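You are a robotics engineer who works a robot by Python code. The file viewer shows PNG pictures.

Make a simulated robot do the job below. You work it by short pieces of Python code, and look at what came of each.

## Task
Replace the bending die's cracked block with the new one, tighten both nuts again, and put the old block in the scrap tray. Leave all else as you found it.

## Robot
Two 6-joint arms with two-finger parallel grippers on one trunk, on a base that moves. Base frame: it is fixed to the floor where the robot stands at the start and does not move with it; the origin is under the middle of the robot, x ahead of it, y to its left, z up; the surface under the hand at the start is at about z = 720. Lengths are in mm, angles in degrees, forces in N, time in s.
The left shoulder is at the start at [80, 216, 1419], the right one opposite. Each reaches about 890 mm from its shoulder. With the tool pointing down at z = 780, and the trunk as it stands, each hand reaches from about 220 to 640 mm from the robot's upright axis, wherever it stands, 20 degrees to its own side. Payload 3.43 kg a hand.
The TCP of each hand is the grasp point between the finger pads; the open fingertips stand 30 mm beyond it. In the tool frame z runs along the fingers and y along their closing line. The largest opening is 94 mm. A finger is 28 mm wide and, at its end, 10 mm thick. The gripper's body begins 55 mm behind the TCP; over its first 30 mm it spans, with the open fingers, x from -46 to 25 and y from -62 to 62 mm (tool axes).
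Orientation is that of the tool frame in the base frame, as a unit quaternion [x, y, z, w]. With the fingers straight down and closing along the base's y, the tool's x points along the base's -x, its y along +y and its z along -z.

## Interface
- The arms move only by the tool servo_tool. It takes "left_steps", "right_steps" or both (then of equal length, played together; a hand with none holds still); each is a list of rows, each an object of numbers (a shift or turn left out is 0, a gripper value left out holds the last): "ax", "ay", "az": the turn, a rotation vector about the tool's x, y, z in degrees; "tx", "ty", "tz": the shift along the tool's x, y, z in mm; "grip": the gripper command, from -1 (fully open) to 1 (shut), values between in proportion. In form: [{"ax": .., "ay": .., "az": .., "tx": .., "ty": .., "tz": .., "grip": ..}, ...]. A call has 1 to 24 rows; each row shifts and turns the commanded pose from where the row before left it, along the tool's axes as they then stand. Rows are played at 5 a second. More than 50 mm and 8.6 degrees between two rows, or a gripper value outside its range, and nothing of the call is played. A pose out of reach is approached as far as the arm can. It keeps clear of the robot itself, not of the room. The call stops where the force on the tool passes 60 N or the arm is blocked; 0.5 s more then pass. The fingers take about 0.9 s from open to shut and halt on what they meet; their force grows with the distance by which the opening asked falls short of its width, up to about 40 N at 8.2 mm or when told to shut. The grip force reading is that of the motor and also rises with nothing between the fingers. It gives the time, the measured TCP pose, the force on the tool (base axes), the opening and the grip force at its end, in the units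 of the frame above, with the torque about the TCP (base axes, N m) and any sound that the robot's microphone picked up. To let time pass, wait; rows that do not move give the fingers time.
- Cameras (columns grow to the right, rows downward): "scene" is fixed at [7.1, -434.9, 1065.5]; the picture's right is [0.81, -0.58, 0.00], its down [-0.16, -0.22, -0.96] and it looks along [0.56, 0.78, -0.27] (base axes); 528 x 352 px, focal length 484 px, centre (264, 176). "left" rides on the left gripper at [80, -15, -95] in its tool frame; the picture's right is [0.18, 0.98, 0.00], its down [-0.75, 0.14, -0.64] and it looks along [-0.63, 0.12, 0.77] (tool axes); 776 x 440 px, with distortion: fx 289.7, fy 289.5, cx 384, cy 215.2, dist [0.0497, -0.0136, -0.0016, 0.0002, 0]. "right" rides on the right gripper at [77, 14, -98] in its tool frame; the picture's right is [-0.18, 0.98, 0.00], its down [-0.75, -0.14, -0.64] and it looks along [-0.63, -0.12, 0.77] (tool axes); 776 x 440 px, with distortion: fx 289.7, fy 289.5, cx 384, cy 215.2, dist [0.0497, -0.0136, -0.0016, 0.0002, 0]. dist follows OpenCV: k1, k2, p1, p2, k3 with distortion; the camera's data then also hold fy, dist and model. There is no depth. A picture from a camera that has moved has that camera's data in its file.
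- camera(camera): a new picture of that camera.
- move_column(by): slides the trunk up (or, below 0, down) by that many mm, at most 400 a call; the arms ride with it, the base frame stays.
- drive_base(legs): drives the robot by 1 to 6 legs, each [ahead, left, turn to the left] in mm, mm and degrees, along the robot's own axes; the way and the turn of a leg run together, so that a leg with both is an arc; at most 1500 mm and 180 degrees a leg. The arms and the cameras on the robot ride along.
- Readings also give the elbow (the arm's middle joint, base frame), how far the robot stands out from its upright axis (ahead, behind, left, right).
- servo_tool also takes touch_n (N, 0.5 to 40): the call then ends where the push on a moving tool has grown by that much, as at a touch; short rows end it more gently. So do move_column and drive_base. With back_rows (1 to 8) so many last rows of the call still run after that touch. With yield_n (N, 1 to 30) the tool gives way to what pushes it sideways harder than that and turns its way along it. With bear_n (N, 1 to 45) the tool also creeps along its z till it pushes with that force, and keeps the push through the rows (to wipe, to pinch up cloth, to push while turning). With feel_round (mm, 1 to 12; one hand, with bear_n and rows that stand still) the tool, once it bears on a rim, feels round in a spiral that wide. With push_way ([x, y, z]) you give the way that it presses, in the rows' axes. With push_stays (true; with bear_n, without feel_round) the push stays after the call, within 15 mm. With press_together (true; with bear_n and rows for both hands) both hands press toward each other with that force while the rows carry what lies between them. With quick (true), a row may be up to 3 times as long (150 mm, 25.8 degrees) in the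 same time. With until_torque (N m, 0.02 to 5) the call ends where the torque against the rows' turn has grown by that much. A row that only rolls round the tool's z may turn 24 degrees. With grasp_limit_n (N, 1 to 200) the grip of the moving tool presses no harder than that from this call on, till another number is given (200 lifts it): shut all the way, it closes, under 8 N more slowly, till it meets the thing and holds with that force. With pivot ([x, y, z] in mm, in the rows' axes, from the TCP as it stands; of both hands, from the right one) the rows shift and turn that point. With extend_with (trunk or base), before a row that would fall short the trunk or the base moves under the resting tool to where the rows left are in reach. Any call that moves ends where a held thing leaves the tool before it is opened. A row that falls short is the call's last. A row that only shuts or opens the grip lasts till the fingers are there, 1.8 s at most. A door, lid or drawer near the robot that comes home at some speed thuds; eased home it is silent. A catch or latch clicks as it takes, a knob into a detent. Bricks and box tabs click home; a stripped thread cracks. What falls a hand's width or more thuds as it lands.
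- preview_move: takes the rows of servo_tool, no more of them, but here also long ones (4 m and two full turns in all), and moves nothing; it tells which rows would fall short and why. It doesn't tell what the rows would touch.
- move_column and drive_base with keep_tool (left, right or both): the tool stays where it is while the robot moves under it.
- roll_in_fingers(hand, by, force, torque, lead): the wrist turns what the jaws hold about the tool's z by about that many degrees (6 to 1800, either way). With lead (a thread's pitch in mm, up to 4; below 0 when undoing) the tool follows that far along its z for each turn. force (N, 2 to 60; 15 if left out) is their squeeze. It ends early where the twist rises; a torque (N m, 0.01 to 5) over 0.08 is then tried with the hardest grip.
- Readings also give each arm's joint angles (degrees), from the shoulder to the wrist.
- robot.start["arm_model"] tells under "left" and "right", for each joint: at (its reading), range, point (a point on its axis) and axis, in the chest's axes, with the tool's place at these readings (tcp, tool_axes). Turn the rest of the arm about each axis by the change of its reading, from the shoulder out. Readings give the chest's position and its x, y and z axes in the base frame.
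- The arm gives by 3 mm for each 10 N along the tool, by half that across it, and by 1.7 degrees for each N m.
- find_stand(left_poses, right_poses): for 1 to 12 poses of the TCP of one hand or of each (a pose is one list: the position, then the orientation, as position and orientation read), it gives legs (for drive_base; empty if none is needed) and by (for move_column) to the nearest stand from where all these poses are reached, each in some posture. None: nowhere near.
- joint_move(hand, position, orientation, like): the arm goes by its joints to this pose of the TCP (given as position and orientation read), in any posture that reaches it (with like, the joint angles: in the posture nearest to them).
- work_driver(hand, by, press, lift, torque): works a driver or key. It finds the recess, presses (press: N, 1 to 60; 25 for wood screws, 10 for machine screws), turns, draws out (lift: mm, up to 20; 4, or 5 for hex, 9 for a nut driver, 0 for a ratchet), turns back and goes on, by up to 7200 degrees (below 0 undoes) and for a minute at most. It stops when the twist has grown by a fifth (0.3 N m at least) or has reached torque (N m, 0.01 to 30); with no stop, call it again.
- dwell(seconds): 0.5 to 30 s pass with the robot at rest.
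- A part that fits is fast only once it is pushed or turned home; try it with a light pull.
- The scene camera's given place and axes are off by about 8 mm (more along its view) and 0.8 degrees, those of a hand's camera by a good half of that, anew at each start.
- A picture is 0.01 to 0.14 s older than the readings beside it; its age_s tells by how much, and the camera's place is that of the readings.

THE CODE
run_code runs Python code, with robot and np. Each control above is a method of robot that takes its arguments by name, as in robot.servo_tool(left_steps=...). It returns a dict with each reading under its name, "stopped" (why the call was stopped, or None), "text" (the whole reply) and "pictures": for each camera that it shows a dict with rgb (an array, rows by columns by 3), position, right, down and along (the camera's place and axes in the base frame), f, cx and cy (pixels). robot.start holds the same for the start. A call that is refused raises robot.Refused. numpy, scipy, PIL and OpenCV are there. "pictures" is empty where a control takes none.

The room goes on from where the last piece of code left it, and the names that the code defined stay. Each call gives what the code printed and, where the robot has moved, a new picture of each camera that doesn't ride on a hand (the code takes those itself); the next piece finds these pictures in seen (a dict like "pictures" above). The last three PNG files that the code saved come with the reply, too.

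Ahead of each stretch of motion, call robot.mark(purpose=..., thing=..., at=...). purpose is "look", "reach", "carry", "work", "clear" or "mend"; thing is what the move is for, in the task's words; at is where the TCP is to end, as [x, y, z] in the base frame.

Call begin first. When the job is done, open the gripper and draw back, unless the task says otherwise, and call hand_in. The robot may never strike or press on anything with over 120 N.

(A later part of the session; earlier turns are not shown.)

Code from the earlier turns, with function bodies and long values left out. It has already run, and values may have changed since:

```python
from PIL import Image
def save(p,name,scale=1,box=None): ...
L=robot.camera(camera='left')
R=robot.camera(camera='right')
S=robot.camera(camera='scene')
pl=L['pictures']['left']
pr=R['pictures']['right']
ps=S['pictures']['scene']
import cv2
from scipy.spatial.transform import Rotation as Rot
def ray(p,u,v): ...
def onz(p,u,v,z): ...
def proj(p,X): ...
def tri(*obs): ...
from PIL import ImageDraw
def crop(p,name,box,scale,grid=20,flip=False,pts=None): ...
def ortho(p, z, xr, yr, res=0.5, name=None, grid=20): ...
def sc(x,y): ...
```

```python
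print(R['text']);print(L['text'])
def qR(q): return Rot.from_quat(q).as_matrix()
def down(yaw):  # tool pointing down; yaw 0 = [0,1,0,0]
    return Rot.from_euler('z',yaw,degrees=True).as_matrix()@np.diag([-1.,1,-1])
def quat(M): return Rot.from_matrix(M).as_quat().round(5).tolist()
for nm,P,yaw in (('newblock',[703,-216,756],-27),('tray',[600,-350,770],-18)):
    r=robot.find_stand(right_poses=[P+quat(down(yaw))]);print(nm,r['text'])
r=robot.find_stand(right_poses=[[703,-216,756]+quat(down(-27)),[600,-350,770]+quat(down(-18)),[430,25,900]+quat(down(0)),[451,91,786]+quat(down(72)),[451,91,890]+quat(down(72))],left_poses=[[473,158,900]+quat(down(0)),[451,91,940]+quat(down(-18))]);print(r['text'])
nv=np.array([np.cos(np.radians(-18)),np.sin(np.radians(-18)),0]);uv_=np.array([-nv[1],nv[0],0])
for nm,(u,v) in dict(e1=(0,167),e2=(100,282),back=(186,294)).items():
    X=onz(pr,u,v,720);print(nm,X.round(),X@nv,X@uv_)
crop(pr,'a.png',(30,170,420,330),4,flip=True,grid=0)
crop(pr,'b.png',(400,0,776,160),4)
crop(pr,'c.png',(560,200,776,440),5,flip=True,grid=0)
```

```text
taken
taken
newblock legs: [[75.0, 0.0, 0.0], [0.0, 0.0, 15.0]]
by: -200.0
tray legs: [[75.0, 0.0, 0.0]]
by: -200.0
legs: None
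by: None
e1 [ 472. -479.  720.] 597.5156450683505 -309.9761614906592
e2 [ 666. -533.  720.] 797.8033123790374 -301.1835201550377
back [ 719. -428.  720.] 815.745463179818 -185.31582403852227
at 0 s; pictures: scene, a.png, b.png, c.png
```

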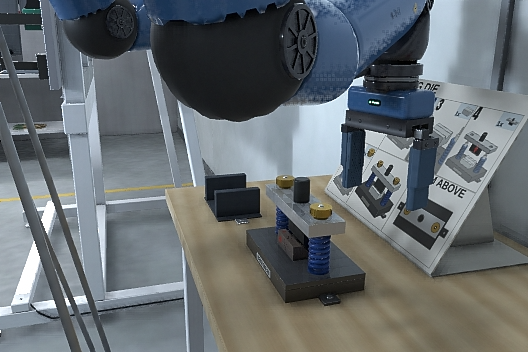

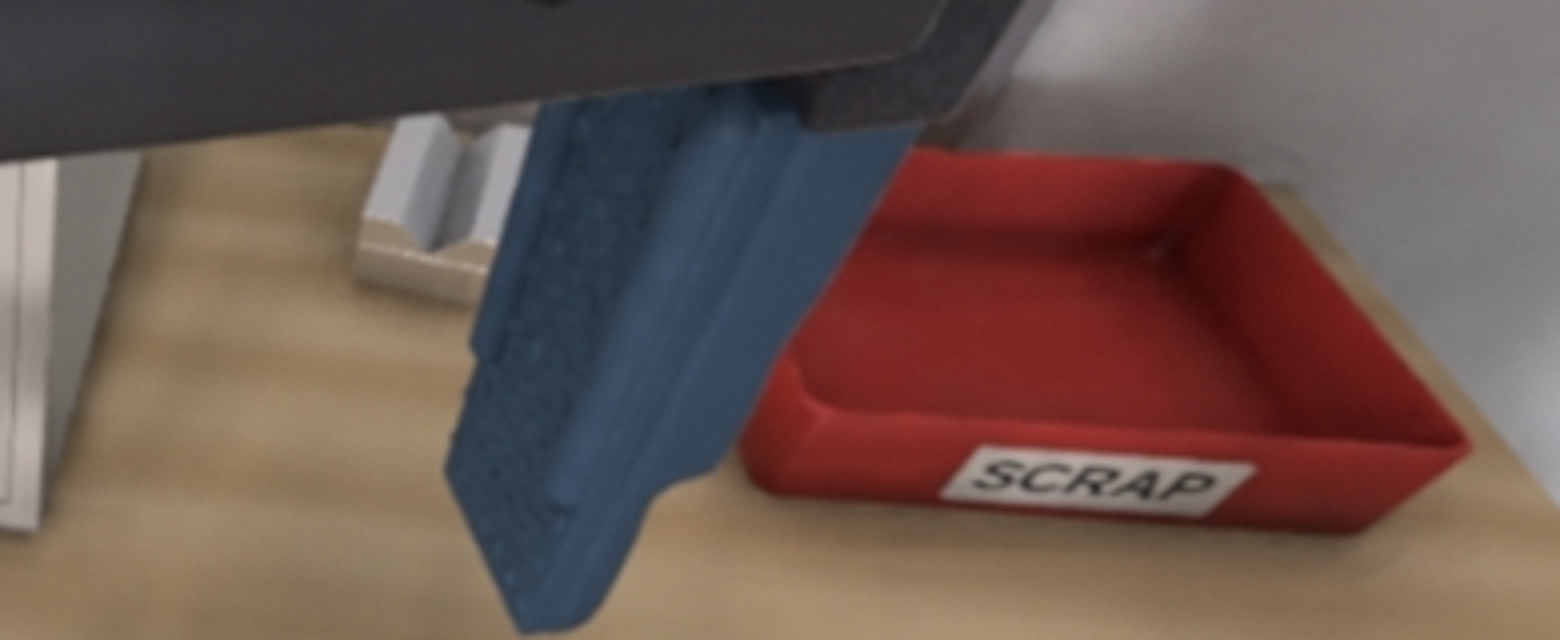

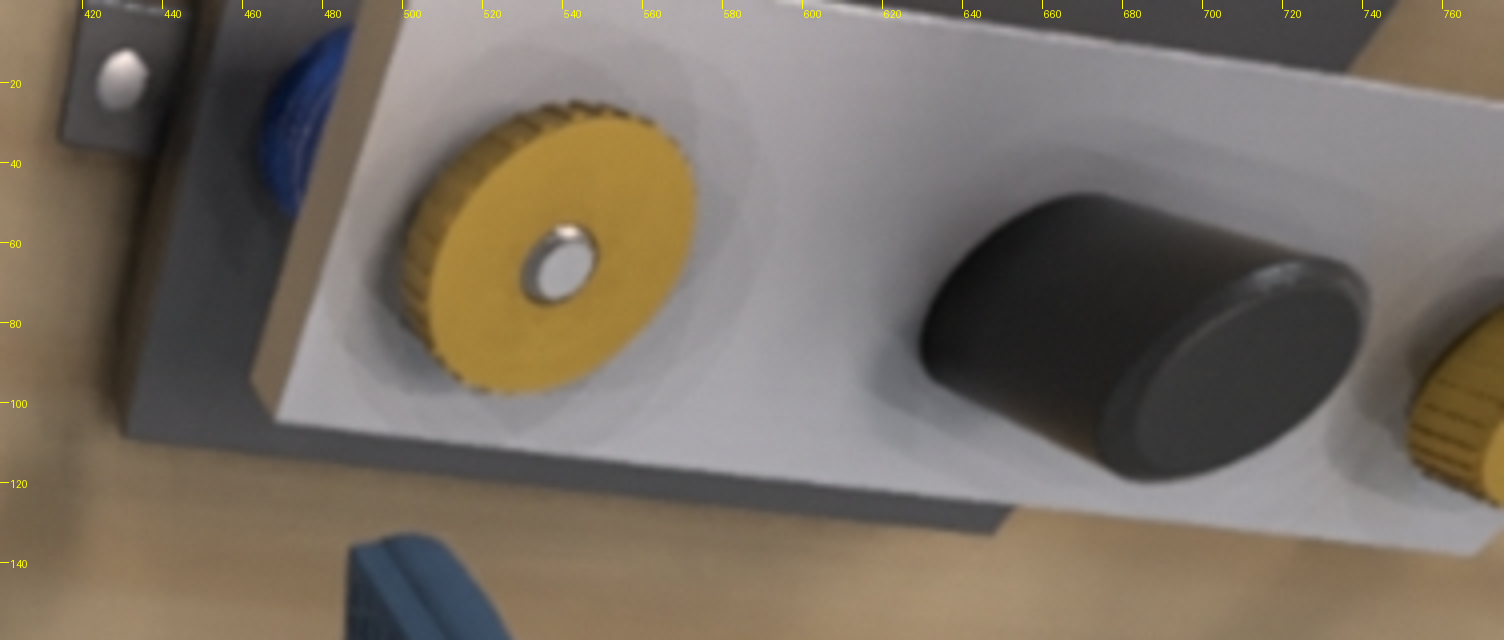

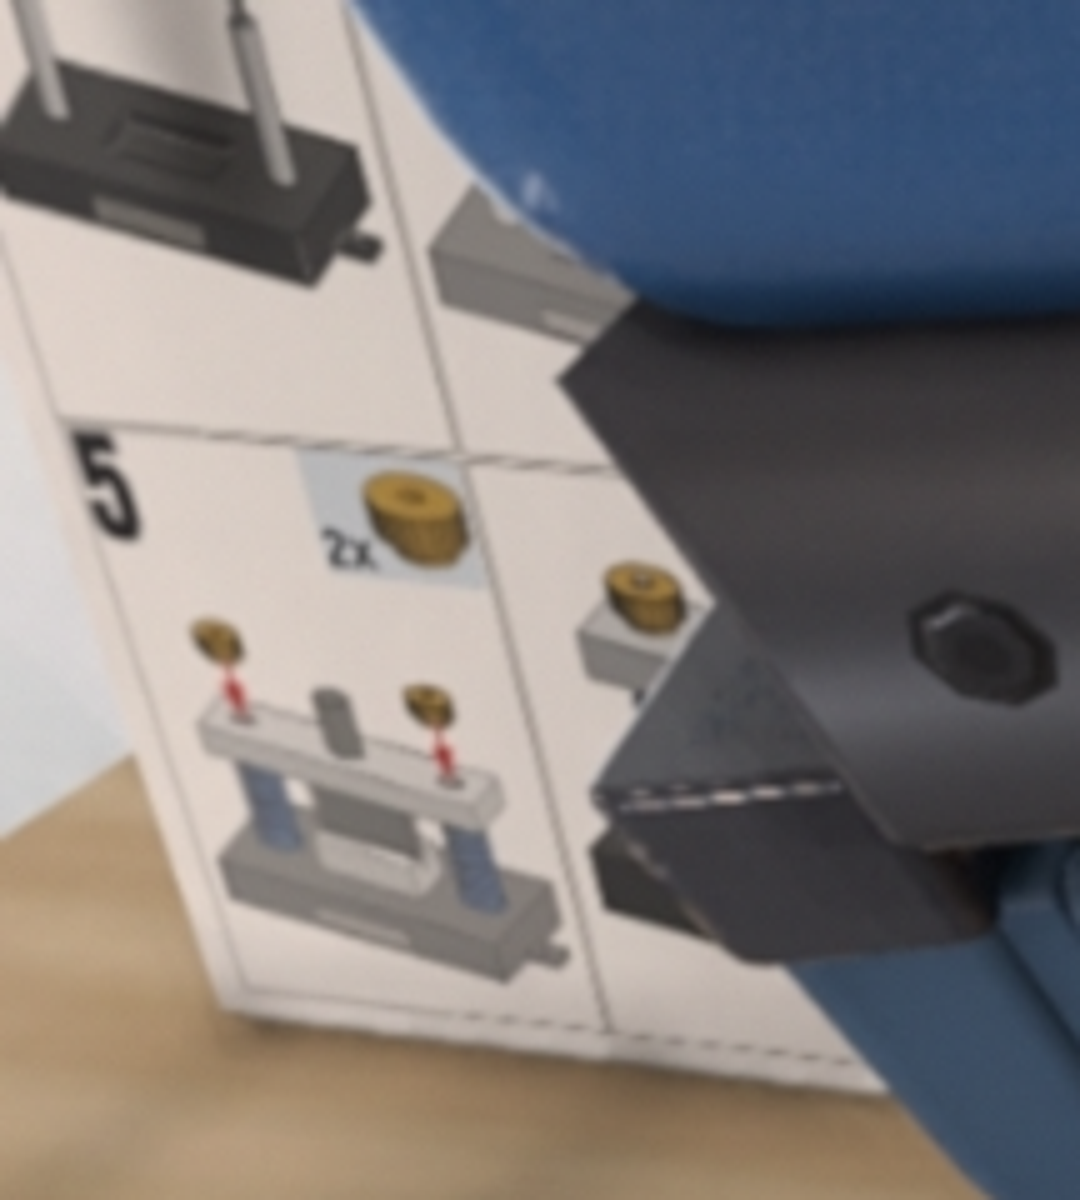

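```python
from scipy.optimize import least_squares
AM=robot.start['arm_model']
def fk(hand,q,chest=(0,0,1418.)):
    m=AM[hand];T=np.eye(4);pts=[]
    for i in range(7):
        a=np.array(m['axis'][i]);p=np.array(m['point'][i])
        pts.append((T@np.r_[p,1])[:3]+chest)
        if np.linalg.norm(a)<0.5: continue
        Rm=Rot.from_rotvec(a/np.linalg.norm(a)*np.radians(q[i]-m['at'][i])).as_matrix()
        Ti=np.eye(4);Ti[:3,:3]=Rm;Ti[:3,3]=p-Rm@p;T=T@Ti
    return (T@np.r_[m['tcp'],1])[:3]+chest,T[:3,:3]@np.array(m['tool_axes']).T,np.array(pts)
def ik(hand,P,M,dz=0,q0=None):
    idx=[0,1,3,4,5,6];q0=np.array(AM[hand]['at'] if q0 is None else q0,float)
    def f(x):
        q=np.zeros(7);q[idx]=x;p,m,_=fk(hand,q,(0,0,1418.+dz))
        return np.r_[p-P,Rot.from_matrix(m@M.T).as_rotvec()*200]
    s=least_squares(f,q0[idx]);q=np.zeros(7);q[idx]=s.x
    return q.round(1),round(float(np.linalg.norm(s.fun)),1),fk(hand,q,(0,0,1418.+dz))[2][3].round()
for dz in (0,-100,-200,-230,-260,-300):
    print(dz,'blk',ik('right',[703,-216,756],down(-27),dz),'tray',ik('right',[610,-370,790],down(-18),dz)[:2])
for hand,P,y in (('right',[430,25,890],0),('right',[451,91,786],72),('right',[451,91,900],72),('left',[473,158,890],0),('left',[451,91,950],-18),('left',[490,380,900],-18),('left',[630,365,1060],-18),('left',[600,420,1040],0)):
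    print(hand,P,ik(hand,P,down(y)))
def rows_between(P0,M0,P1,M1):
    d=M0.T@(np.array(P1,float)-P0);r=Rot.from_matrix(M0.T@M1).as_rotvec(degrees=True)
    return dict(tx=float(d[0]),ty=float(d[1]),tz=float(d[2]),ax=float(r[0]),ay=float(r[1]),az=float(r[2]))
P0=np.array(robot.start['right_position']);M0=qR(robot.start['right_orientation'])
print(robot.preview_move(right_steps=[rows_between(P0,M0,[703,-216,756],down(-27))])['text'])
print(robot.preview_move(right_steps=[rows_between(P0,M0,[610,-370,790],down(-18))])['text'])
for k in range(3):
    p=robot.camera(camera='right')['pictures']['right'];print(p['position'],p['along'])
print(R.keys())
```

```text
0 blk (array([  0. ,  45.8,   0. ,  12.5,  -0. , -47. ,  27. ]), 71.3, array([ 365., -216., 1192.])) tray (array([ 16.2,  46.4,   0. ,  12.5,  -0. , -57.3,   1.8]), 9.1)
-100 blk (array([  0. ,  53.6,   0. ,  12.5,  -0. , -61.3,  27. ]), 26.0, array([ 393., -216., 1133.])) tray (array([ 16.2,  34.5,   0. ,  54. ,  -0. , -88.5,   1.8]), 0.0)
-200 blk (array([  0. ,  52.7,   0. ,  31.9,  -0. , -84.6,  27. ]), 0.0, array([ 390., -216., 1028.])) tray (array([  16.2,   34.8,    0. ,   71.5,   -0. , -106.3,    1.8]), 0.0)
-230 blk (array([  0. ,  50.9,   0. ,  40.8,  -0. , -91.7,  27. ]), 0.0, array([ 384., -216.,  989.])) tray (array([  16.2,   35.9,    0. ,   75. ,   -0. , -110.9,    1.8]), 0.0)
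-260 blk (array([  0. ,  50.6,   0. ,  46.8,  -0. , -97.4,  27. ]), 0.0, array([ 383., -216.,  957.])) tray (array([  16.2,   37.4,    0. ,   77.9,   -0. , -115.3,    1.8]), 0.0)
-300 blk (array([   0. ,   51.3,    0. ,   52.5,   -0. , -103.9,   27. ]), 0.0, array([ 386., -216.,  921.])) tray (array([  16.2,   39.9,    0. ,   81. ,   -0. , -120.9,    1.8]), 0.0)
right [430, 25, 890] (array([ -34.5,   11.1,    0. ,   90. ,    0. , -101.2,   34.5]), 0.0, array([ 167., -156., 1070.]))
right [451, 91, 786] (array([-39.6,  24.1,   0. ,  52.1,   0. , -76.2, -32.4]), 0.0, array([ 220., -100., 1103.]))
right [451, 91, 900] (array([-39.6,  20.6,   0. ,  78.4,   0. , -99. , -32.4]), 0.0, array([ 205., -112., 1092.]))
left [473, 158, 890] (array([  -8.3,    6.7,    0. ,   95.7,    0. , -102.4,    8.3]), 0.0, array([ 158.,  204., 1063.]))
left [451, 91, 950] (array([ -18.5,    7.7,    0. ,  105.5,    0. , -113.2,    0.6]), 0.0, array([ 160.,  188., 1064.]))
left [490, 380, 900] (array([  21.8,   14. ,    0. ,   87.9,   -0. , -101.9,  -39.8]), 0.0, array([ 195.,  262., 1076.]))
left [630, 365, 1060] (array([  15.2,   40.9,    0. ,   73.3,    0. , -114.2,  -33.2]), 0.0, array([ 336.,  285., 1169.]))
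left [600, 420, 1040] (array([  21.5,   38. ,    0. ,   75. ,   -0. , -112.9,  -21.5]), 0.0, array([ 314.,  308., 1155.]))
right hand would fall short: row 1 (row 1: the arm is stretched; short by 104.0 mm and 9.0 degrees; the last pose is in reach with the trunk moved by -200.0 mm; with extend_with the robot looks for a place from which the rows are in reach)
right hand would fall short: row 1 (row 1: the arm is stretched; short by 15.0 mm and 1.0 degrees; the last pose is in reach with the trunk moved by -150.0 mm; with extend_with the robot looks for a place from which the rows are in reach)
[ 381.3  -41.8 1003.1] [ 0.6311 -0.1174 -0.7668]
[ 381.3  -41.8 1003.1] [ 0.6311 -0.1174 -0.7668]
[ 381.3  -41.8 1003.1] [ 0.6311 -0.1174 -0.7668]
dict_keys(['stopped', 'text', 'taken', 'pictures'])
at 0 s; pictures: scene
```

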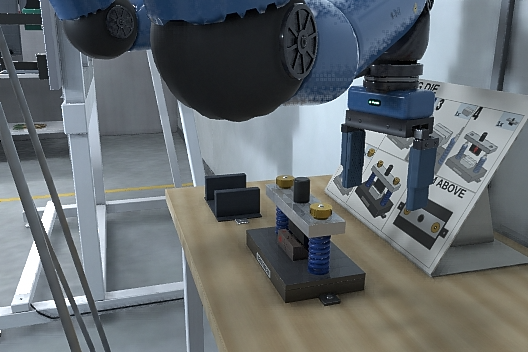

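```python
NOM={'left':dict(position=np.array([80.,-15,-95])),'right':dict(position=np.array([77.,14,-98]))}
for h,p in (('left',pl),('right',pr)):
    M=qR(robot.start[h+'_orientation'])
    for k in ('right','down','along'): NOM[h][k]=M.T@p[k]
    for k in ('f','fy','cx','cy','dist'): NOM[h][k]=p[k]
    print(h,NOM[h], M.T@(p['position']-np.array(robot.start[h+'_position'])))
def two(p,name,b1,b2,s=8,grid=10):
    crop(p,'/tmp/1.png',b1,s,grid);crop(p,'/tmp/2.png',b2,s,grid)
    a=Image.open('/tmp/1.png');b=Image.open('/tmp/2.png');im=Image.new('RGB',(a.width+b.width,max(a.height,b.height)));im.paste(a,(0,0));im.paste(b,(a.width,0));im.save(name)
two(pr,'a.png',(230,160,330,270),(470,120,570,230))
two(pl,'b.png',(210,105,310,215),(450,145,550,255))
```

```text
left {'position': array([ 80., -15., -95.]), 'right': array([ 1.82934232e-01,  9.83067834e-01, -3.00000000e-04]), 'down': array([-0.75348169,  0.14009332, -0.6425    ]), 'along': array([-0.63153694,  0.11783716,  0.7663    ]), 'f': 289.7, 'fy': 289.5, 'cx': 384.0, 'cy': 215.2, 'dist': array([ 0.0497, -0.0136, -0.0016,  0.0002,  0.    ])} [ 81.82923637 -14.53637076 -95.5       ]
right {'position': array([ 77.,  14., -98.]), 'right': array([-1.838e-01,  9.829e-01, -7.000e-04]), 'down': array([-0.7536, -0.1413, -0.6419]), 'along': array([-0.6311, -0.1174,  0.7668]), 'f': 289.7, 'fy': 289.5, 'cx': 384.0, 'cy': 215.2, 'dist': array([ 0.0497, -0.0136, -0.0016,  0.0002,  0.    ])} [ 75.7  16.6 -99. ]
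at 0 s; pictures: 1.png, 2.png, b.png
```

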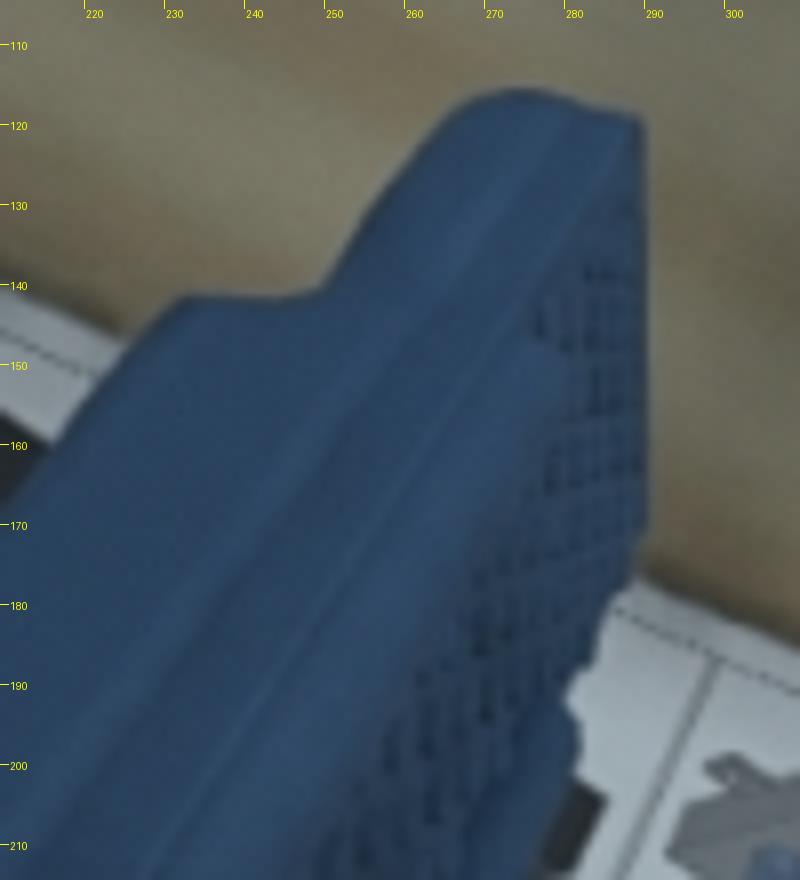

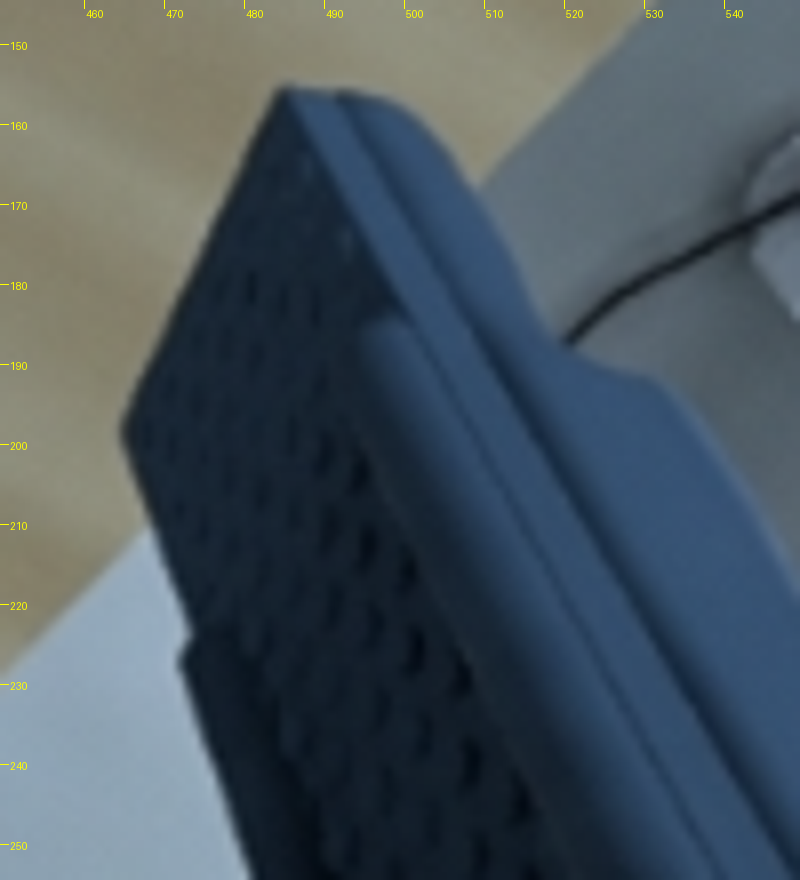

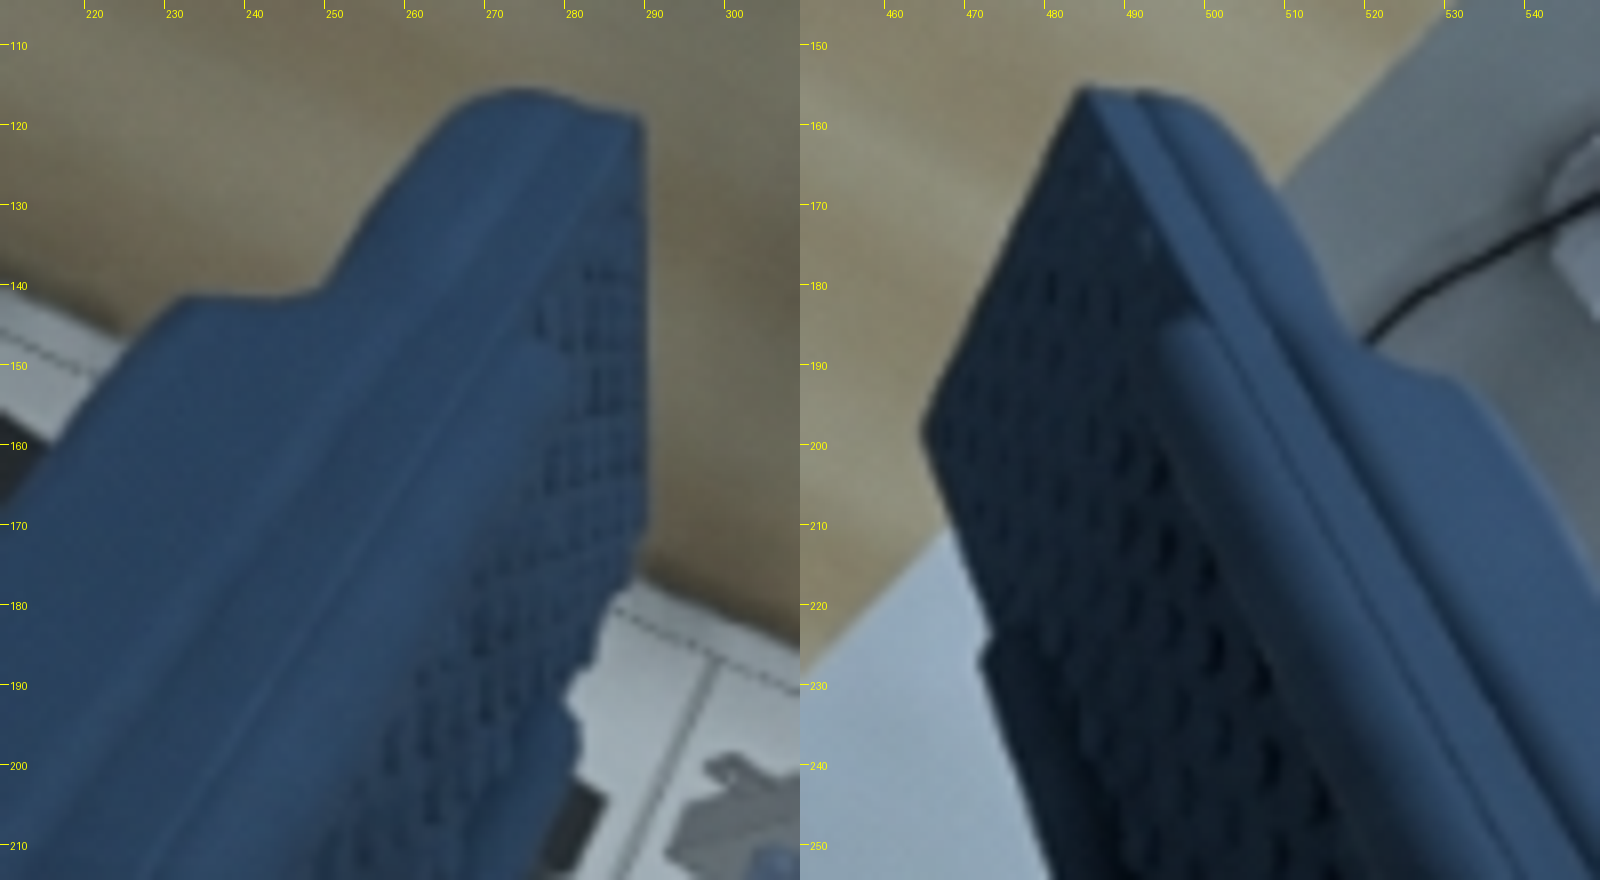

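```python
def multi(items,name,cols=2):
    ims=[]
    for p,box,s,g,*pts in items:
        crop(p,'/tmp/_t.jpg',box,s,g,pts=(pts[0] if pts else None));ims.append(Image.open('/tmp/_t.jpg').copy())
    w=max(i.width for i in ims);h=max(i.height for i in ims);rows=(len(ims)+cols-1)//cols
    im=Image.new('RGB',(w*cols,h*rows))
    for k,i in enumerate(ims): im.paste(i,((k%cols)*w,(k//cols)*h))
    im.save(name)
multi([(pr,(230,160,330,270),8,10),(pr,(470,120,570,230),8,10)],'a.png')
multi([(pr,(130,250,400,420),3,20),(pr,(450,230,720,400),3,20),(pl,(100,200,370,370),3,20),(pl,(450,240,720,410),3,20)],'b.png')
tips=np.array([[14,-47,30],[-14,-47,30],[14,47,30],[-14,47,30]],float)
print(proj(NOM['left'],tips));print(proj(NOM['right'],tips))
```

```text
[[288.75453729 138.50776584]
 [290.30680672 188.28691087]
 [482.43623831 171.03694906]
 [462.2462404  213.73665056]]
[[286.51419401 162.73418831]
 [306.61908398 206.30141978]
 [479.91703799 129.25538209]
 [478.29993552 180.10403519]]
at 0 s; pictures: a.png, b.png
```

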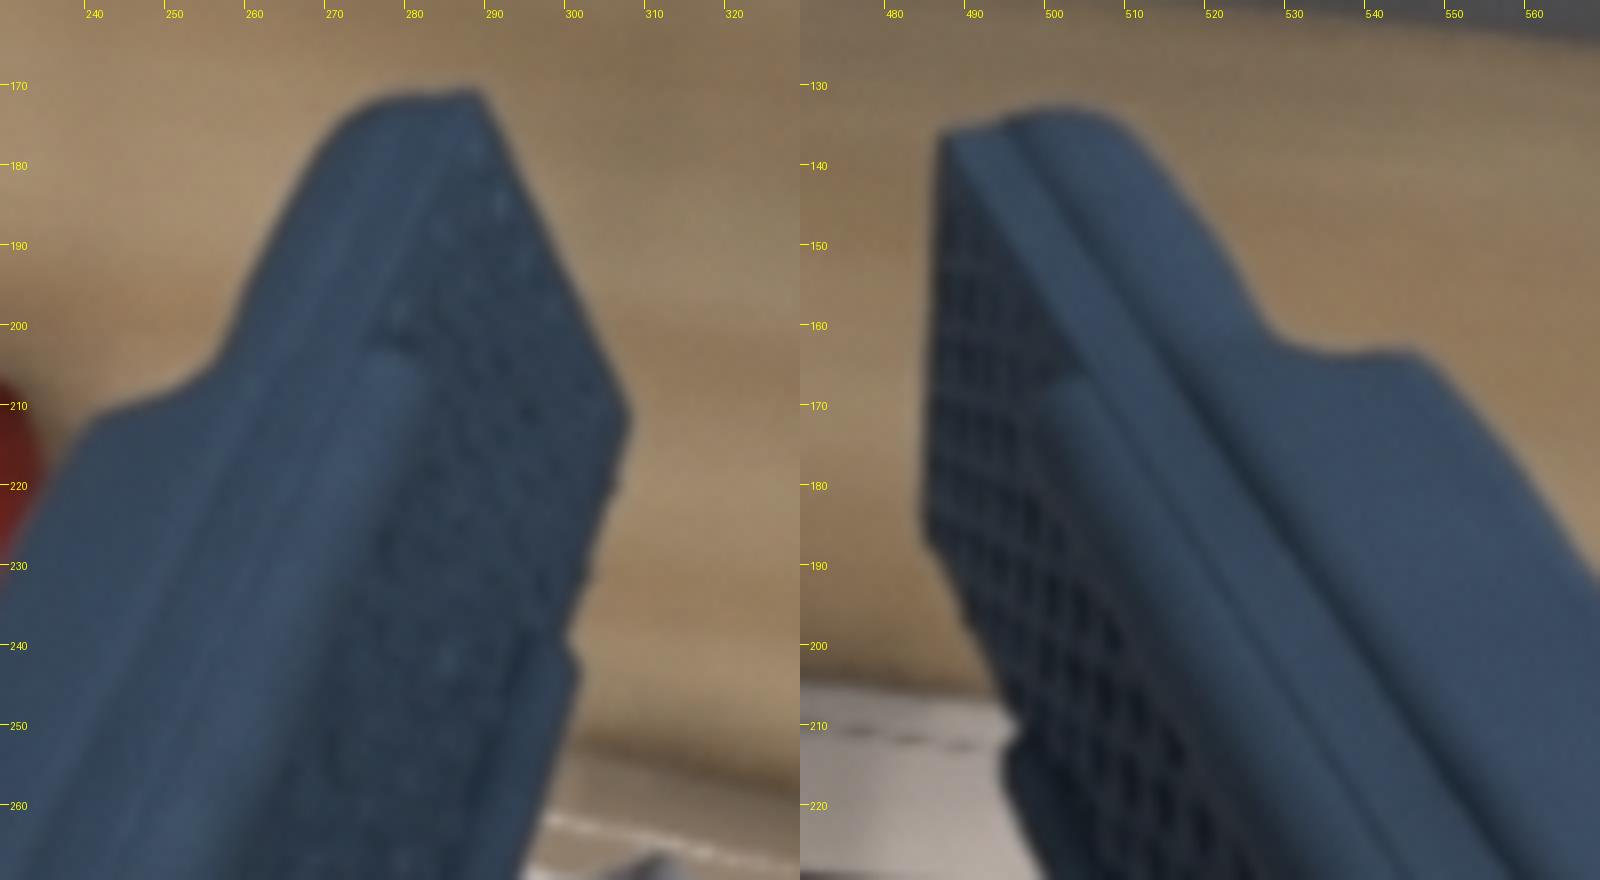

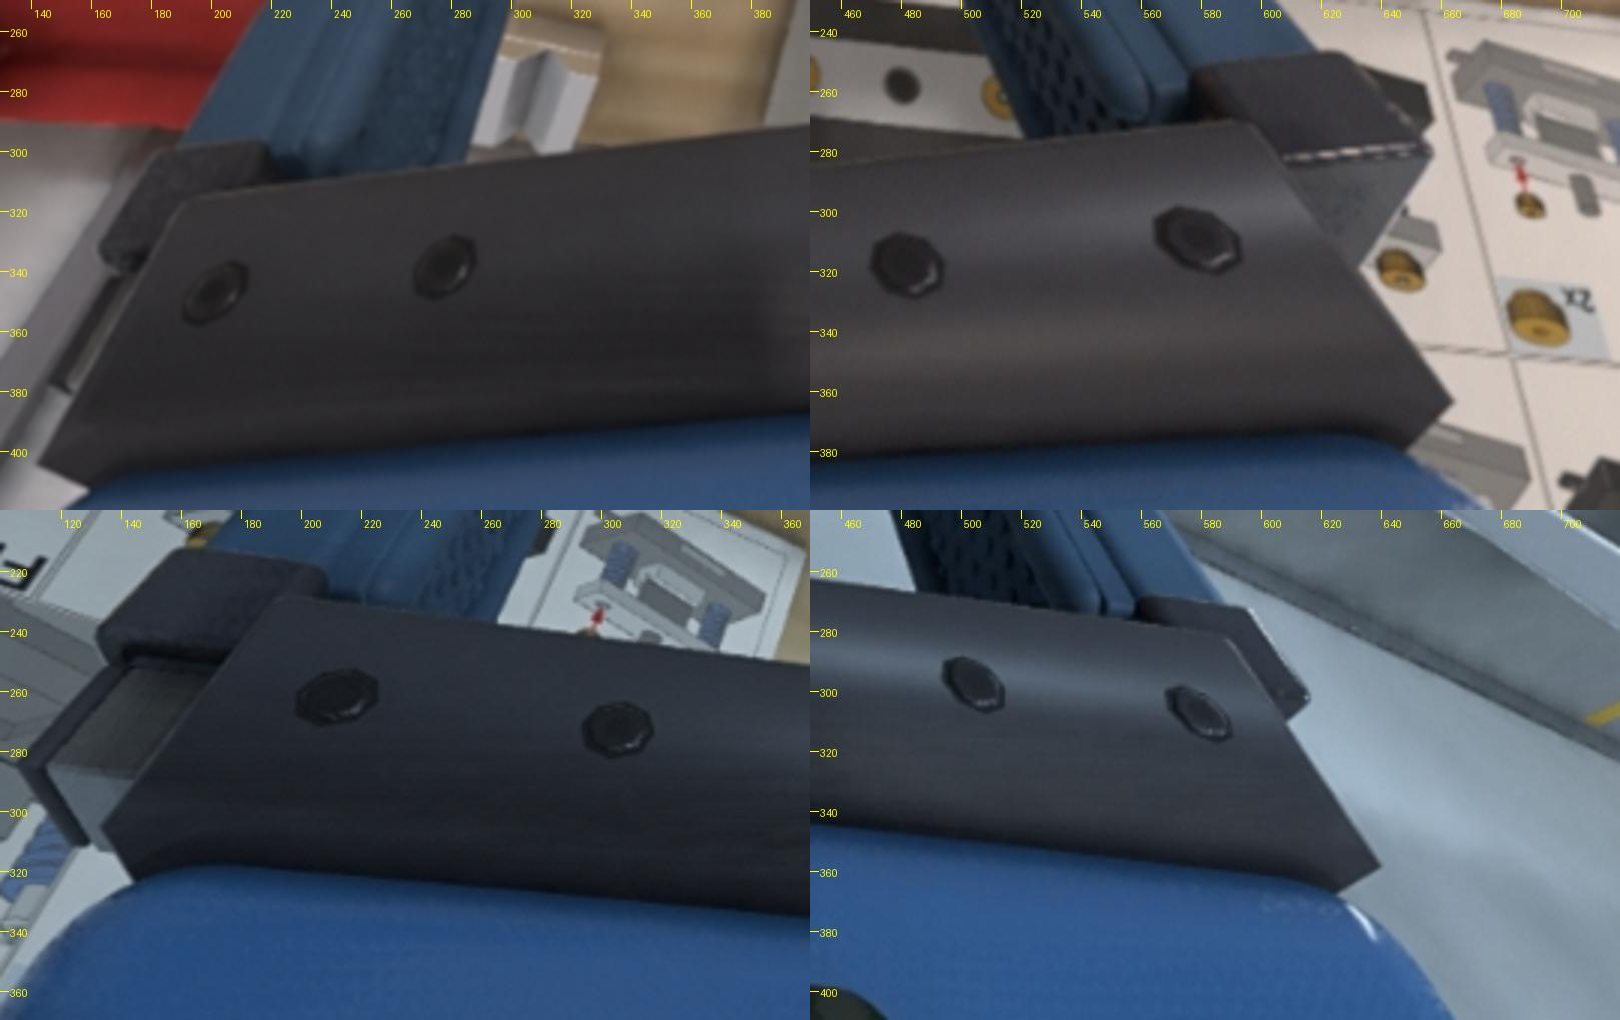

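```python
GOBS={'right':dict(t=[(289.5,170.3),(308.5,211.5),(486.7,135.5),(484.3,186)],s=[(201.2,346.8),(277.5,338.5),(481.8,317.8),(578.8,309.5)],c=[(141.8,403.5),(664.2,363.2)]),
      'left':dict(t=[(290,118.8),(290.5,170.5),(484.5,155),(464.3,198.3)],s=[(211.5,261.8),(305.2,272.5),(503.8,297.5),(578.8,307.2)],c=[(133.2,305.5),(640.2,357.8)])}
for h in NOM:
    A=np.stack([NOM[h][k] for k in('right','down','along')],1);U,_,Vt=np.linalg.svd(A);A=U@Vt
    for i,k in enumerate(('right','down','along')): NOM[h][k]=A[:,i]
def pert(c,x):
    d=dict(c);Rm=Rot.from_rotvec(x[3:6],degrees=True).as_matrix()
    d['position']=np.array(c['position'])+x[:3]
    for k in('right','down','along'): d[k]=Rm@np.array(c[k])
    return d
def grip_res(xl,xr,g):
    w,hy,sx,sz,y1,y2,cx,cy,cz=g;r=[]
    T=np.array([[w,-hy,30],[-w,-hy,30],[w,hy,30],[-w,hy,30]]);Sx=np.array([[sx,-y1,sz],[sx,-y2,sz],[sx,y2,sz],[sx,y1,sz]]);C=np.array([[cx,-cy,cz],[cx,cy,cz]])
    for h,x in(('left',xl),('right',xr)):
        c=pert(NOM[h],x)
        r+=[(proj(c,T)-GOBS[h]['t']).ravel()/0.6,(proj(c,Sx)-GOBS[h]['s']).ravel()/0.4,(proj(c,C)-GOBS[h]['c']).ravel()/0.5]
        r+=[x[:3]/3.5,x[3:]/0.35]
    r.append([(w-14)/1.,(hy-47)/0.4])
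    return np.concatenate(r)
g0=np.array([14,47,15,-62,45,25,15,52,-78.])
s=least_squares(lambda x:grip_res(x[:6],x[6:12],x[12:]),np.r_[np.zeros(12),g0])
print(s.x[:6].round(2),s.x[6:12].round(2),s.x[12:].round(2));print(s.fun.round(1))
print(np.sqrt(np.diag(np.linalg.inv(s.jac.T@s.jac))).round(2))
CAL={'left':s.x[:6],'right':s.x[6:12]};G=s.x[12:]
def hcam(h,P,M,rgb=None,x=None):
    c=pert(NOM[h],CAL[h] if x is None else x);d=dict(c)
    d['position']=np.array(P)+M@c['position']
    for k in('right','down','along'): d[k]=M@c[k]
    d['rgb']=rgb;return d
CMD={'left':[np.array([518.0,327.2,968.8]),down(0)],'right':[np.array([456.9,-57.4,904.9]),down(0)]}
cr=hcam('right',*CMD['right'],pr['rgb']);cl=hcam('left',*CMD['left'],pl['rgb'])
print('plate far corner',tri((cr,767.5,137.5),(cl,173,27)))
print('base far corner',tri((cr,648,132.5),(cl,222.5,52.5)))
print('board corner',tri((cr,410.5,197),(cl,12,50)))
print(tri((ps,963/3-.5,619/3-.5),(cr,540.7,65.7)),tri((ps,905/3-.5,540/3-.5),(cr,712,92)))
```

```text
[-7.7   0.55 -5.16  0.23  0.21 -0.35] [ 2.05 -1.83  4.58 -0.02 -0.29  0.15] [ 13.63  47.11  23.69 -62.52  38.95  21.38  23.2   46.5  -72.49]
[-0.2  0.3  0.8 -0.4  0.4 -0.4  0.1  0.3  0.4  0.4 -0.   0.6  0.3 -0.4
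  0.6 -0.3 -0.7 -0.4 -1.  -0.  -2.2  0.2 -1.5  0.7  0.6 -1.  -0.1 -0.5
  1.1  1.   0.3  0.7  0.4 -1.   0.2  0.4  0.6 -0.4  0.4 -0.1  0.1 -0.4
 -1.1  0.  -0.7  0.4  0.6 -0.5  1.3 -0.1 -0.8  0.4 -0.4  0.3]
[0.79 0.36 1.05 0.09 0.25 0.12 0.8  0.32 1.02 0.07 0.25 0.13 0.16 0.36
 0.81 0.86 0.59 0.33 0.77 0.65 0.86]
plate far corner (array([506. , 173.4, 824.1]), [0.1, 0.1])
base far corner (array([538.5, 168.3, 743.4]), [0.1, 0.1])
board corner (array([586.6, -52.1, 720.9]), [0.1, 0.1])
(array([425.6,  19.1, 851.1]), [0.6, 0.6]) (array([444.4,  82.2, 869.5]), [1.0, 1.0])
at 0 s; pictures: none, as the robot has not moved
```

```python
def sb(x,y): return (320+x/6-.5,70+y/6-.5)
def rb(x,y): return (400+x/4-.5,y/4-.5)
def h2(x,y): return (x/2-.5,y/2-.5)
# die parameters
PN=['cx','cy','yaw','zt','bw','bl','bz','pw','pl','pz0','pz1','sp','sz','kz','tu','tz']
D0=dict(cx=446,cy=85,yaw=-18,zt=720,bw=60,bl=100,bz=748,pw=25,pl=95,pz0=812,pz1=828,sp=70,sz=848,kz=866,tu=110,tz=725)
def dpt(D,n,u,z):
    a=np.radians(D['yaw']);return np.array([D['cx']+n*np.cos(a)-u*np.sin(a),D['cy']+n*np.sin(a)+u*np.cos(a),z])
def model(D,key):
    k=key[0]
    if k=='bb': return dpt(D,key[1]*D['bw'],key[2]*D['bl'],D['zt'])
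    if k=='bt': return dpt(D,key[1]*D['bw'],key[2]*D['bl'],D['bz'])
    if k=='pt': return dpt(D,key[1]*D['pw'],key[2]*D['pl'],D['pz1'])
    if k=='pb': return dpt(D,key[1]*D['pw'],key[2]*D['pl'],D['pz0'])
    if k=='stud': return dpt(D,0,key[1]*D['sp'],D['sz'])
    if k=='shank': return dpt(D,0,0,D['kz'])
    if k=='tab': return dpt(D,0,key[1]*D['tu'],D['tz'])
VIEWS={'s':None,'r0':('right',*[a.copy() for a in CMD['right']],pr['rgb']),'l0':('left',*[a.copy() for a in CMD['left']],pl['rgb'])}
OBS=[('s',('bb',-1,-1),sc(668,998)),('s',('bb',1,-1),sc(1218,908)),('s',('bb',-1,1),sc(395,592)),
('s',('bt',-1,-1),sc(668,876)),('s',('bt',1,-1),sc(1228,792)),('s',('bt',-1,1),sc(392,492)),
('s',('pt',-1,-1),sc(833,457)),('s',('pt',1,-1),sc(1088,432)),('s',('pt',-1,1),sc(529,172)),
('s',('pb',-1,-1),sc(833,541)),('s',('pb',1,-1),sc(1084,513)),('s',('pb',-1,1),sc(531,242)),
('s',('stud',-1),sc(917,316)),('s',('stud',1),sc(667,118)),('s',('shank',),sc(783,131)),('s',('tab',-1),sc(977,960)),
('s','boardR',sb(668,1240)),('s','boardL',sc(942,218)),('s','tabc',(496/3-.5,567/3-.5)),
('s','rest1',sc(386,91)),('s','rest2',sc(488,196)),
('r0',('pt',1,-1),rb(275,421)),('r0',('pb',1,-1),rb(251,380)),('r0',('pt',1,1),rb(1474,555)),('r0',('bt',1,-1),rb(122,436)),('r0',('bt',1,1),rb(994,535)),
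('r0',('stud',-1),rb(565,268)),('r0',('shank',),rb(1250,382)),('r0',('tab',-1),rb(122,80)),('r0','boardR',h2(821,394)),('r0','boardL',h2(1465,472)),
('l0',('pt',1,1),h2(346,55)),('l0',('pb',1,1),h2(372,48)),('l0',('bt',1,1),h2(445,105)),('l0',('bb',1,1),h2(463,96)),
('l0','boardR',h2(24,100)),('l0','boardL',h2(738,426)),('l0','tabc',h2(1293,48)),('l0','rest1',h2(928,274)),('l0','rest2',h2(733,160))]
FREE={'boardR':[588,-50,721],'boardL':[725,345,721],'tabc':[435,572,720],'rest1':[555,420,770],'rest2':[520,315,770]}
SG=[sb(178,292),sb(241,305),sb(406,339),sb(483,355)]
SC0={k:v for k,v in ps.items()}
EXTRA=[]
def bundle(verbose=True):
    global CAL,G,D0,SCN,VC,FREE
    fk_=list(FREE);vk=[v for v in VIEWS if v!='s']
    x0=np.r_[CAL['left'],CAL['right'],G,np.zeros(6),[D0[k] for k in PN],np.ravel([FREE[k] for k in fk_]),np.zeros(6*len(vk))]
    def unpack(x):
        i=27;D=dict(zip(PN,x[i:i+len(PN)]));i+=len(PN)
        F=dict(zip(fk_,x[i:i+3*len(fk_)].reshape(-1,3)));i+=3*len(fk_)
        V=dict(zip(vk,x[i:].reshape(-1,6)))
        cams={'s':pert(SC0,x[21:27])}
        for v in vk:
            h,P,M,rgb=VIEWS[v];cams[v]=hcam(h,P+V[v][:3],Rot.from_rotvec(V[v][3:],degrees=True).as_matrix()@M,rgb,x[:6] if h=='left' else x[6:12])
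        return D,F,V,cams
    def f(x):
        D,F,V,cams=unpack(x);r=[]
        for v,key,uv in OBS:
            X=F[key] if isinstance(key,str) else model(D,key)
            r.append((proj(cams[v],X)[0]-uv)/(0.5 if v=='s' else 0.7))
        r.append(grip_res(x[:6],x[6:12],x[12:21]))
        g=x[12:21];_,P,M,_=VIEWS['r0']
        Sx=np.array([[g[2],g[4],g[3]],[g[2],g[5],g[3]],[g[2],-g[5],g[3]],[g[2],-g[4],g[3]]])@M.T+P+V['r0'][:3]
        r.append((proj(cams['s'],Sx)-SG).ravel()/0.6)
        r+=[x[21:24]/6,x[24:27]/0.6,[(D['zt']-720)/4,(F['tabc'][2]-D['zt'])/.5]]
        for v in vk: r+=[V[v][:3]/0.5,V[v][3:]/0.1]
        for e in EXTRA: r.append(np.atleast_1d(e(D,F)))
        return np.concatenate(r)
    s=least_squares(f,x0,loss='soft_l1',f_scale=2)
    x=s.x;D0,FREE,V,VC=unpack(x);CAL={'left':x[:6],'right':x[6:12]};G=x[12:21];SCN=VC['s']
    sd=np.sqrt(np.diag(np.linalg.pinv(s.jac.T@s.jac)))
    if verbose:
        print('L',x[:6].round(2),'R',x[6:12].round(2),'S',x[21:27].round(2));print('G',G.round(1))
        print({k:(round(float(D0[k]),1),round(float(sd[27+i]),1)) for i,k in enumerate(PN)})
        print({k:v.round(1).tolist() for k,v in FREE.items()})
        print('views',{k:v.round(2).tolist() for k,v in V.items()})
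        print('big',[(o[0],o[1],s.fun[2*i:2*i+2].round(1).tolist()) for i,o in enumerate(OBS) if np.abs(s.fun[2*i:2*i+2]).max()>1.8],'rms',s.fun.std())
        print('studs',model(D0,('stud',-1)).round(1),model(D0,('stud',1)).round(1))
bundle()
```

```text
L [-7.36  0.2  -5.46  0.16  0.15 -0.44] R [ 2.52 -1.56  4.43  0.   -0.42  0.21] S [-2.07 -7.03 -0.29 -0.55  0.04  0.35]
G [ 13.7  47.2  23.3 -62.4  39.5  21.7  23.   47.1 -72.5]
{'cx': (451.3, 0.7), 'cy': (91.3, 0.5), 'yaw': (-18.0, 0.1), 'zt': (719.1, 1.5), 'bw': (59.7, 0.4), 'bl': (99.7, 0.4), 'bz': (745.0, 1.4), 'pw': (26.8, 0.2), 'pl': (95.0, 0.3), 'pz0': (808.0, 1.2), 'pz1': (825.2, 1.2), 'sp': (72.2, 0.5), 'sz': (843.2, 1.2), 'kz': (860.6, 1.1), 'tu': (111.9, 0.7), 'tz': (724.2, 1.6)}
{'boardR': [587.2, -52.9, 720.2], 'boardL': [727.6, 342.2, 723.1], 'tabc': [440.8, 574.3, 719.0], 'rest1': [562.8, 421.3, 774.2], 'rest2': [525.9, 310.0, 775.3]}
views {'r0': [-0.02, 0.17, -0.08, 0.05, -0.02, -0.02], 'l0': [0.03, -0.12, 0.1, 0.01, 0.0, 0.02]}
big [] rms 0.5404450046641845
studs [429.   22.7 843.2] [473.5 160.  843.2]
at 0 s; pictures: none, as the robot has not moved
```

```python
from scipy.interpolate import CubicSpline, PchipInterpolator
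from scipy.spatial.transform import Slerp
GW={'left':94.,'right':94.}
def gcmd(w): return float(np.clip(1-w/47.,-1,1))
def plan(hand,wps,M1=None,w=None,n=None,vmax=38.,amax=7.5,rot=(0,1),gr=(0,1),smooth=True):
    """poses along a rounded polyline with an eased time law"""
    P0,M0=CMD[hand];M1=M0 if M1 is None else M1
    pts=np.array([P0]+[np.array(p,float) for p in wps])
    if smooth and len(pts)>2:
        for _ in range(3):
            q=[pts[0]]
            for i in range(1,len(pts)-1):
                a=pts[i-1]-pts[i];b=pts[i+1]-pts[i];la=np.linalg.norm(a);lb=np.linalg.norm(b)
                r=min(0.25*la,0.25*lb,20)
                q+=[pts[i]+a/la*r,pts[i]+b/lb*r]
            q.append(pts[-1]);pts=np.array(q)
    sl=np.r_[0,np.cumsum(np.linalg.norm(np.diff(pts,axis=0),axis=1))];Ltot=sl[-1]
    rv=Rot.from_matrix(M0.T@M1).as_rotvec(degrees=True);A=np.linalg.norm(rv)
    def law(t,a=0.25):
        t=np.clip(t,0,1);v=1/(1-a)
        return np.where(t<a,v*t*t/(2*a),np.where(t>1-a,1-v*(1-t)**2/(2*a),v*(t-a/2)))
    if n is None: n=int(max(2,np.ceil(Ltot*1.34/vmax),np.ceil(A*1.34/amax/(rot[1]-rot[0]))))
    out=[]
    for i in range(1,n+1):
        t=i/n;s=law(t)*Ltot
        P=np.array([np.interp(s,sl,pts[:,k]) for k in range(3)]) if Ltot>1e-6 else P0.copy()
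        M=M0@Rot.from_rotvec(rv*float(law((t-rot[0])/(rot[1]-rot[0]))),degrees=True).as_matrix()
        W=None if w is None else GW[hand]+(w-GW[hand])*float(np.clip((t-gr[0])/(gr[1]-gr[0]),0,1))
        out.append((P,M,W))
    return out
def torows(hand,poses):
    P,M=CMD[hand];rows=[]
    for P1,M1,W in poses:
        r=rows_between(P,M,P1,M1)
        if W is not None: r['grip']=gcmd(W)
        rows.append(r);P,M=P1,M1
    return rows
LOG=[]
def yawof(M): return float(np.degrees(np.arctan2(-M[0,1],M[1,1])))
def show(r,hands=('left','right')):
    print('t',r.get('time_s'),'stopped:',r['stopped'],'| chest z',r['chest position'][2])
    for h in hands:
        P=np.array(r[h+'_position']);M=qR(r[h+'_orientation'])
        print(' ',h,P,'yaw %.1f'%yawof(M),'zaxis',M[:,2].round(3),'err',(P-CMD[h][0]).round(1),'F',r[h+'_force'],'T',r[h+'_ft_torque'],'w',r[h+'_gripper_width'],'gf',r[h+'_grip_force'],'q',r[h+'_joint angles'])
    known=('time_s','left_','right_','trunk travel','robot x','stands out','chest ')
    for l in r['text'].split('\n'):
        if not l.startswith(known): print('  >',l)
def play(left=None,right=None,quiet=False,**kw):
    global last
    ps_={'left':left,'right':right};ps_={h:list(p) for h,p in ps_.items() if p is not None}
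    n=max(len(p) for p in ps_.values())
    for h,p in ps_.items():
        while len(p)<n: p.append((p[-1][0],p[-1][1],None))
    for i in range(0,n,24):
        args={h+'_steps':torows(h,p[i:i+24]) for h,p in ps_.items()}
        r=robot.servo_tool(**args,**kw);last=r;LOG.append(r['text'])
        for h,p in ps_.items():
            ch=p[i:i+24]
            if r['stopped']: CMD[h]=[np.array(r[h+'_position'],float),qR(r[h+'_orientation'])]
            else: CMD[h]=[ch[-1][0].copy(),ch[-1][1].copy()]
            for c in ch:
                if c[2] is not None: GW[h]=c[2]
        if r['stopped']: break
    if not quiet: show(r,list(ps_))
    return r
def hold(hand,n=2,w=None): return [(CMD[hand][0].copy(),CMD[hand][1].copy(),w)]*n
def snap(hand,key=None,usemeas=False):
    p=robot.camera(camera=hand)['pictures'][hand]
    P,M=CMD[hand]
    if usemeas: P,M=np.array(last[hand+'_position']),qR(last[hand+'_orientation'])
    print('  cam-given TCP est',(p['position']-M@NOM[hand]['position']).round(1),'used',P.round(1))
    if key: VIEWS[key]=(hand,P.copy(),M.copy(),p['rgb'])
    return hcam(hand,P,M,p['rgb'])
NR=model(D0,('stud',-1));NL=model(D0,('stud',1))
tgt=[NR[0],NR[1],886]
robot.mark(purpose='reach',thing='right nut',at=[float(NR[0]),float(NR[1]),858])
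r=play(right=plan('right',[[NR[0]+2,NR[1]-8,900],tgt],down(-18),w=48,vmax=25,gr=(0,0.7)))
c=snap('right','r1')
save(c,'a.png',2)
pts=proj(c,[model(D0,k) for k in [('stud',-1),('shank',),('stud',1),('pt',1,-1),('pt',-1,-1),('pt',1,1),('pt',-1,1)]]);print(pts)
crop(c,'b.png',(270,30,620,260),4,pts=pts)
```

```text
t 1.4 stopped: None | chest z 1418.0
  right [428.4  23.1 886.8] yaw -17.8 zaxis [-0.002 -0.002 -1.   ] err [-0.6  0.4  0.8] F [-0.4, -0.8, -0.3] T [0.02, 0.0, 0.01] w 47.8 gf 0.0 q [-34.4, 10.8, 0.0, 89.9, 0.0, -100.9, 52.3]
  > right joints allow a turn about the tool's z of: [120.0, -220.0]
  cam-given TCP est [429.6  22.5 885.8] used [429.   22.7 886. ]
[[388.47475937 164.99495867]
 [544.95186351 157.63155651]
 [697.74140847 110.53573333]
 [360.97629335 191.89636601]
 [336.73627274 111.07373183]
 [694.2921816  137.47588617]
 [754.08814521  24.60226295]]
at 1 s; pictures: scene, a.png, b.png
```

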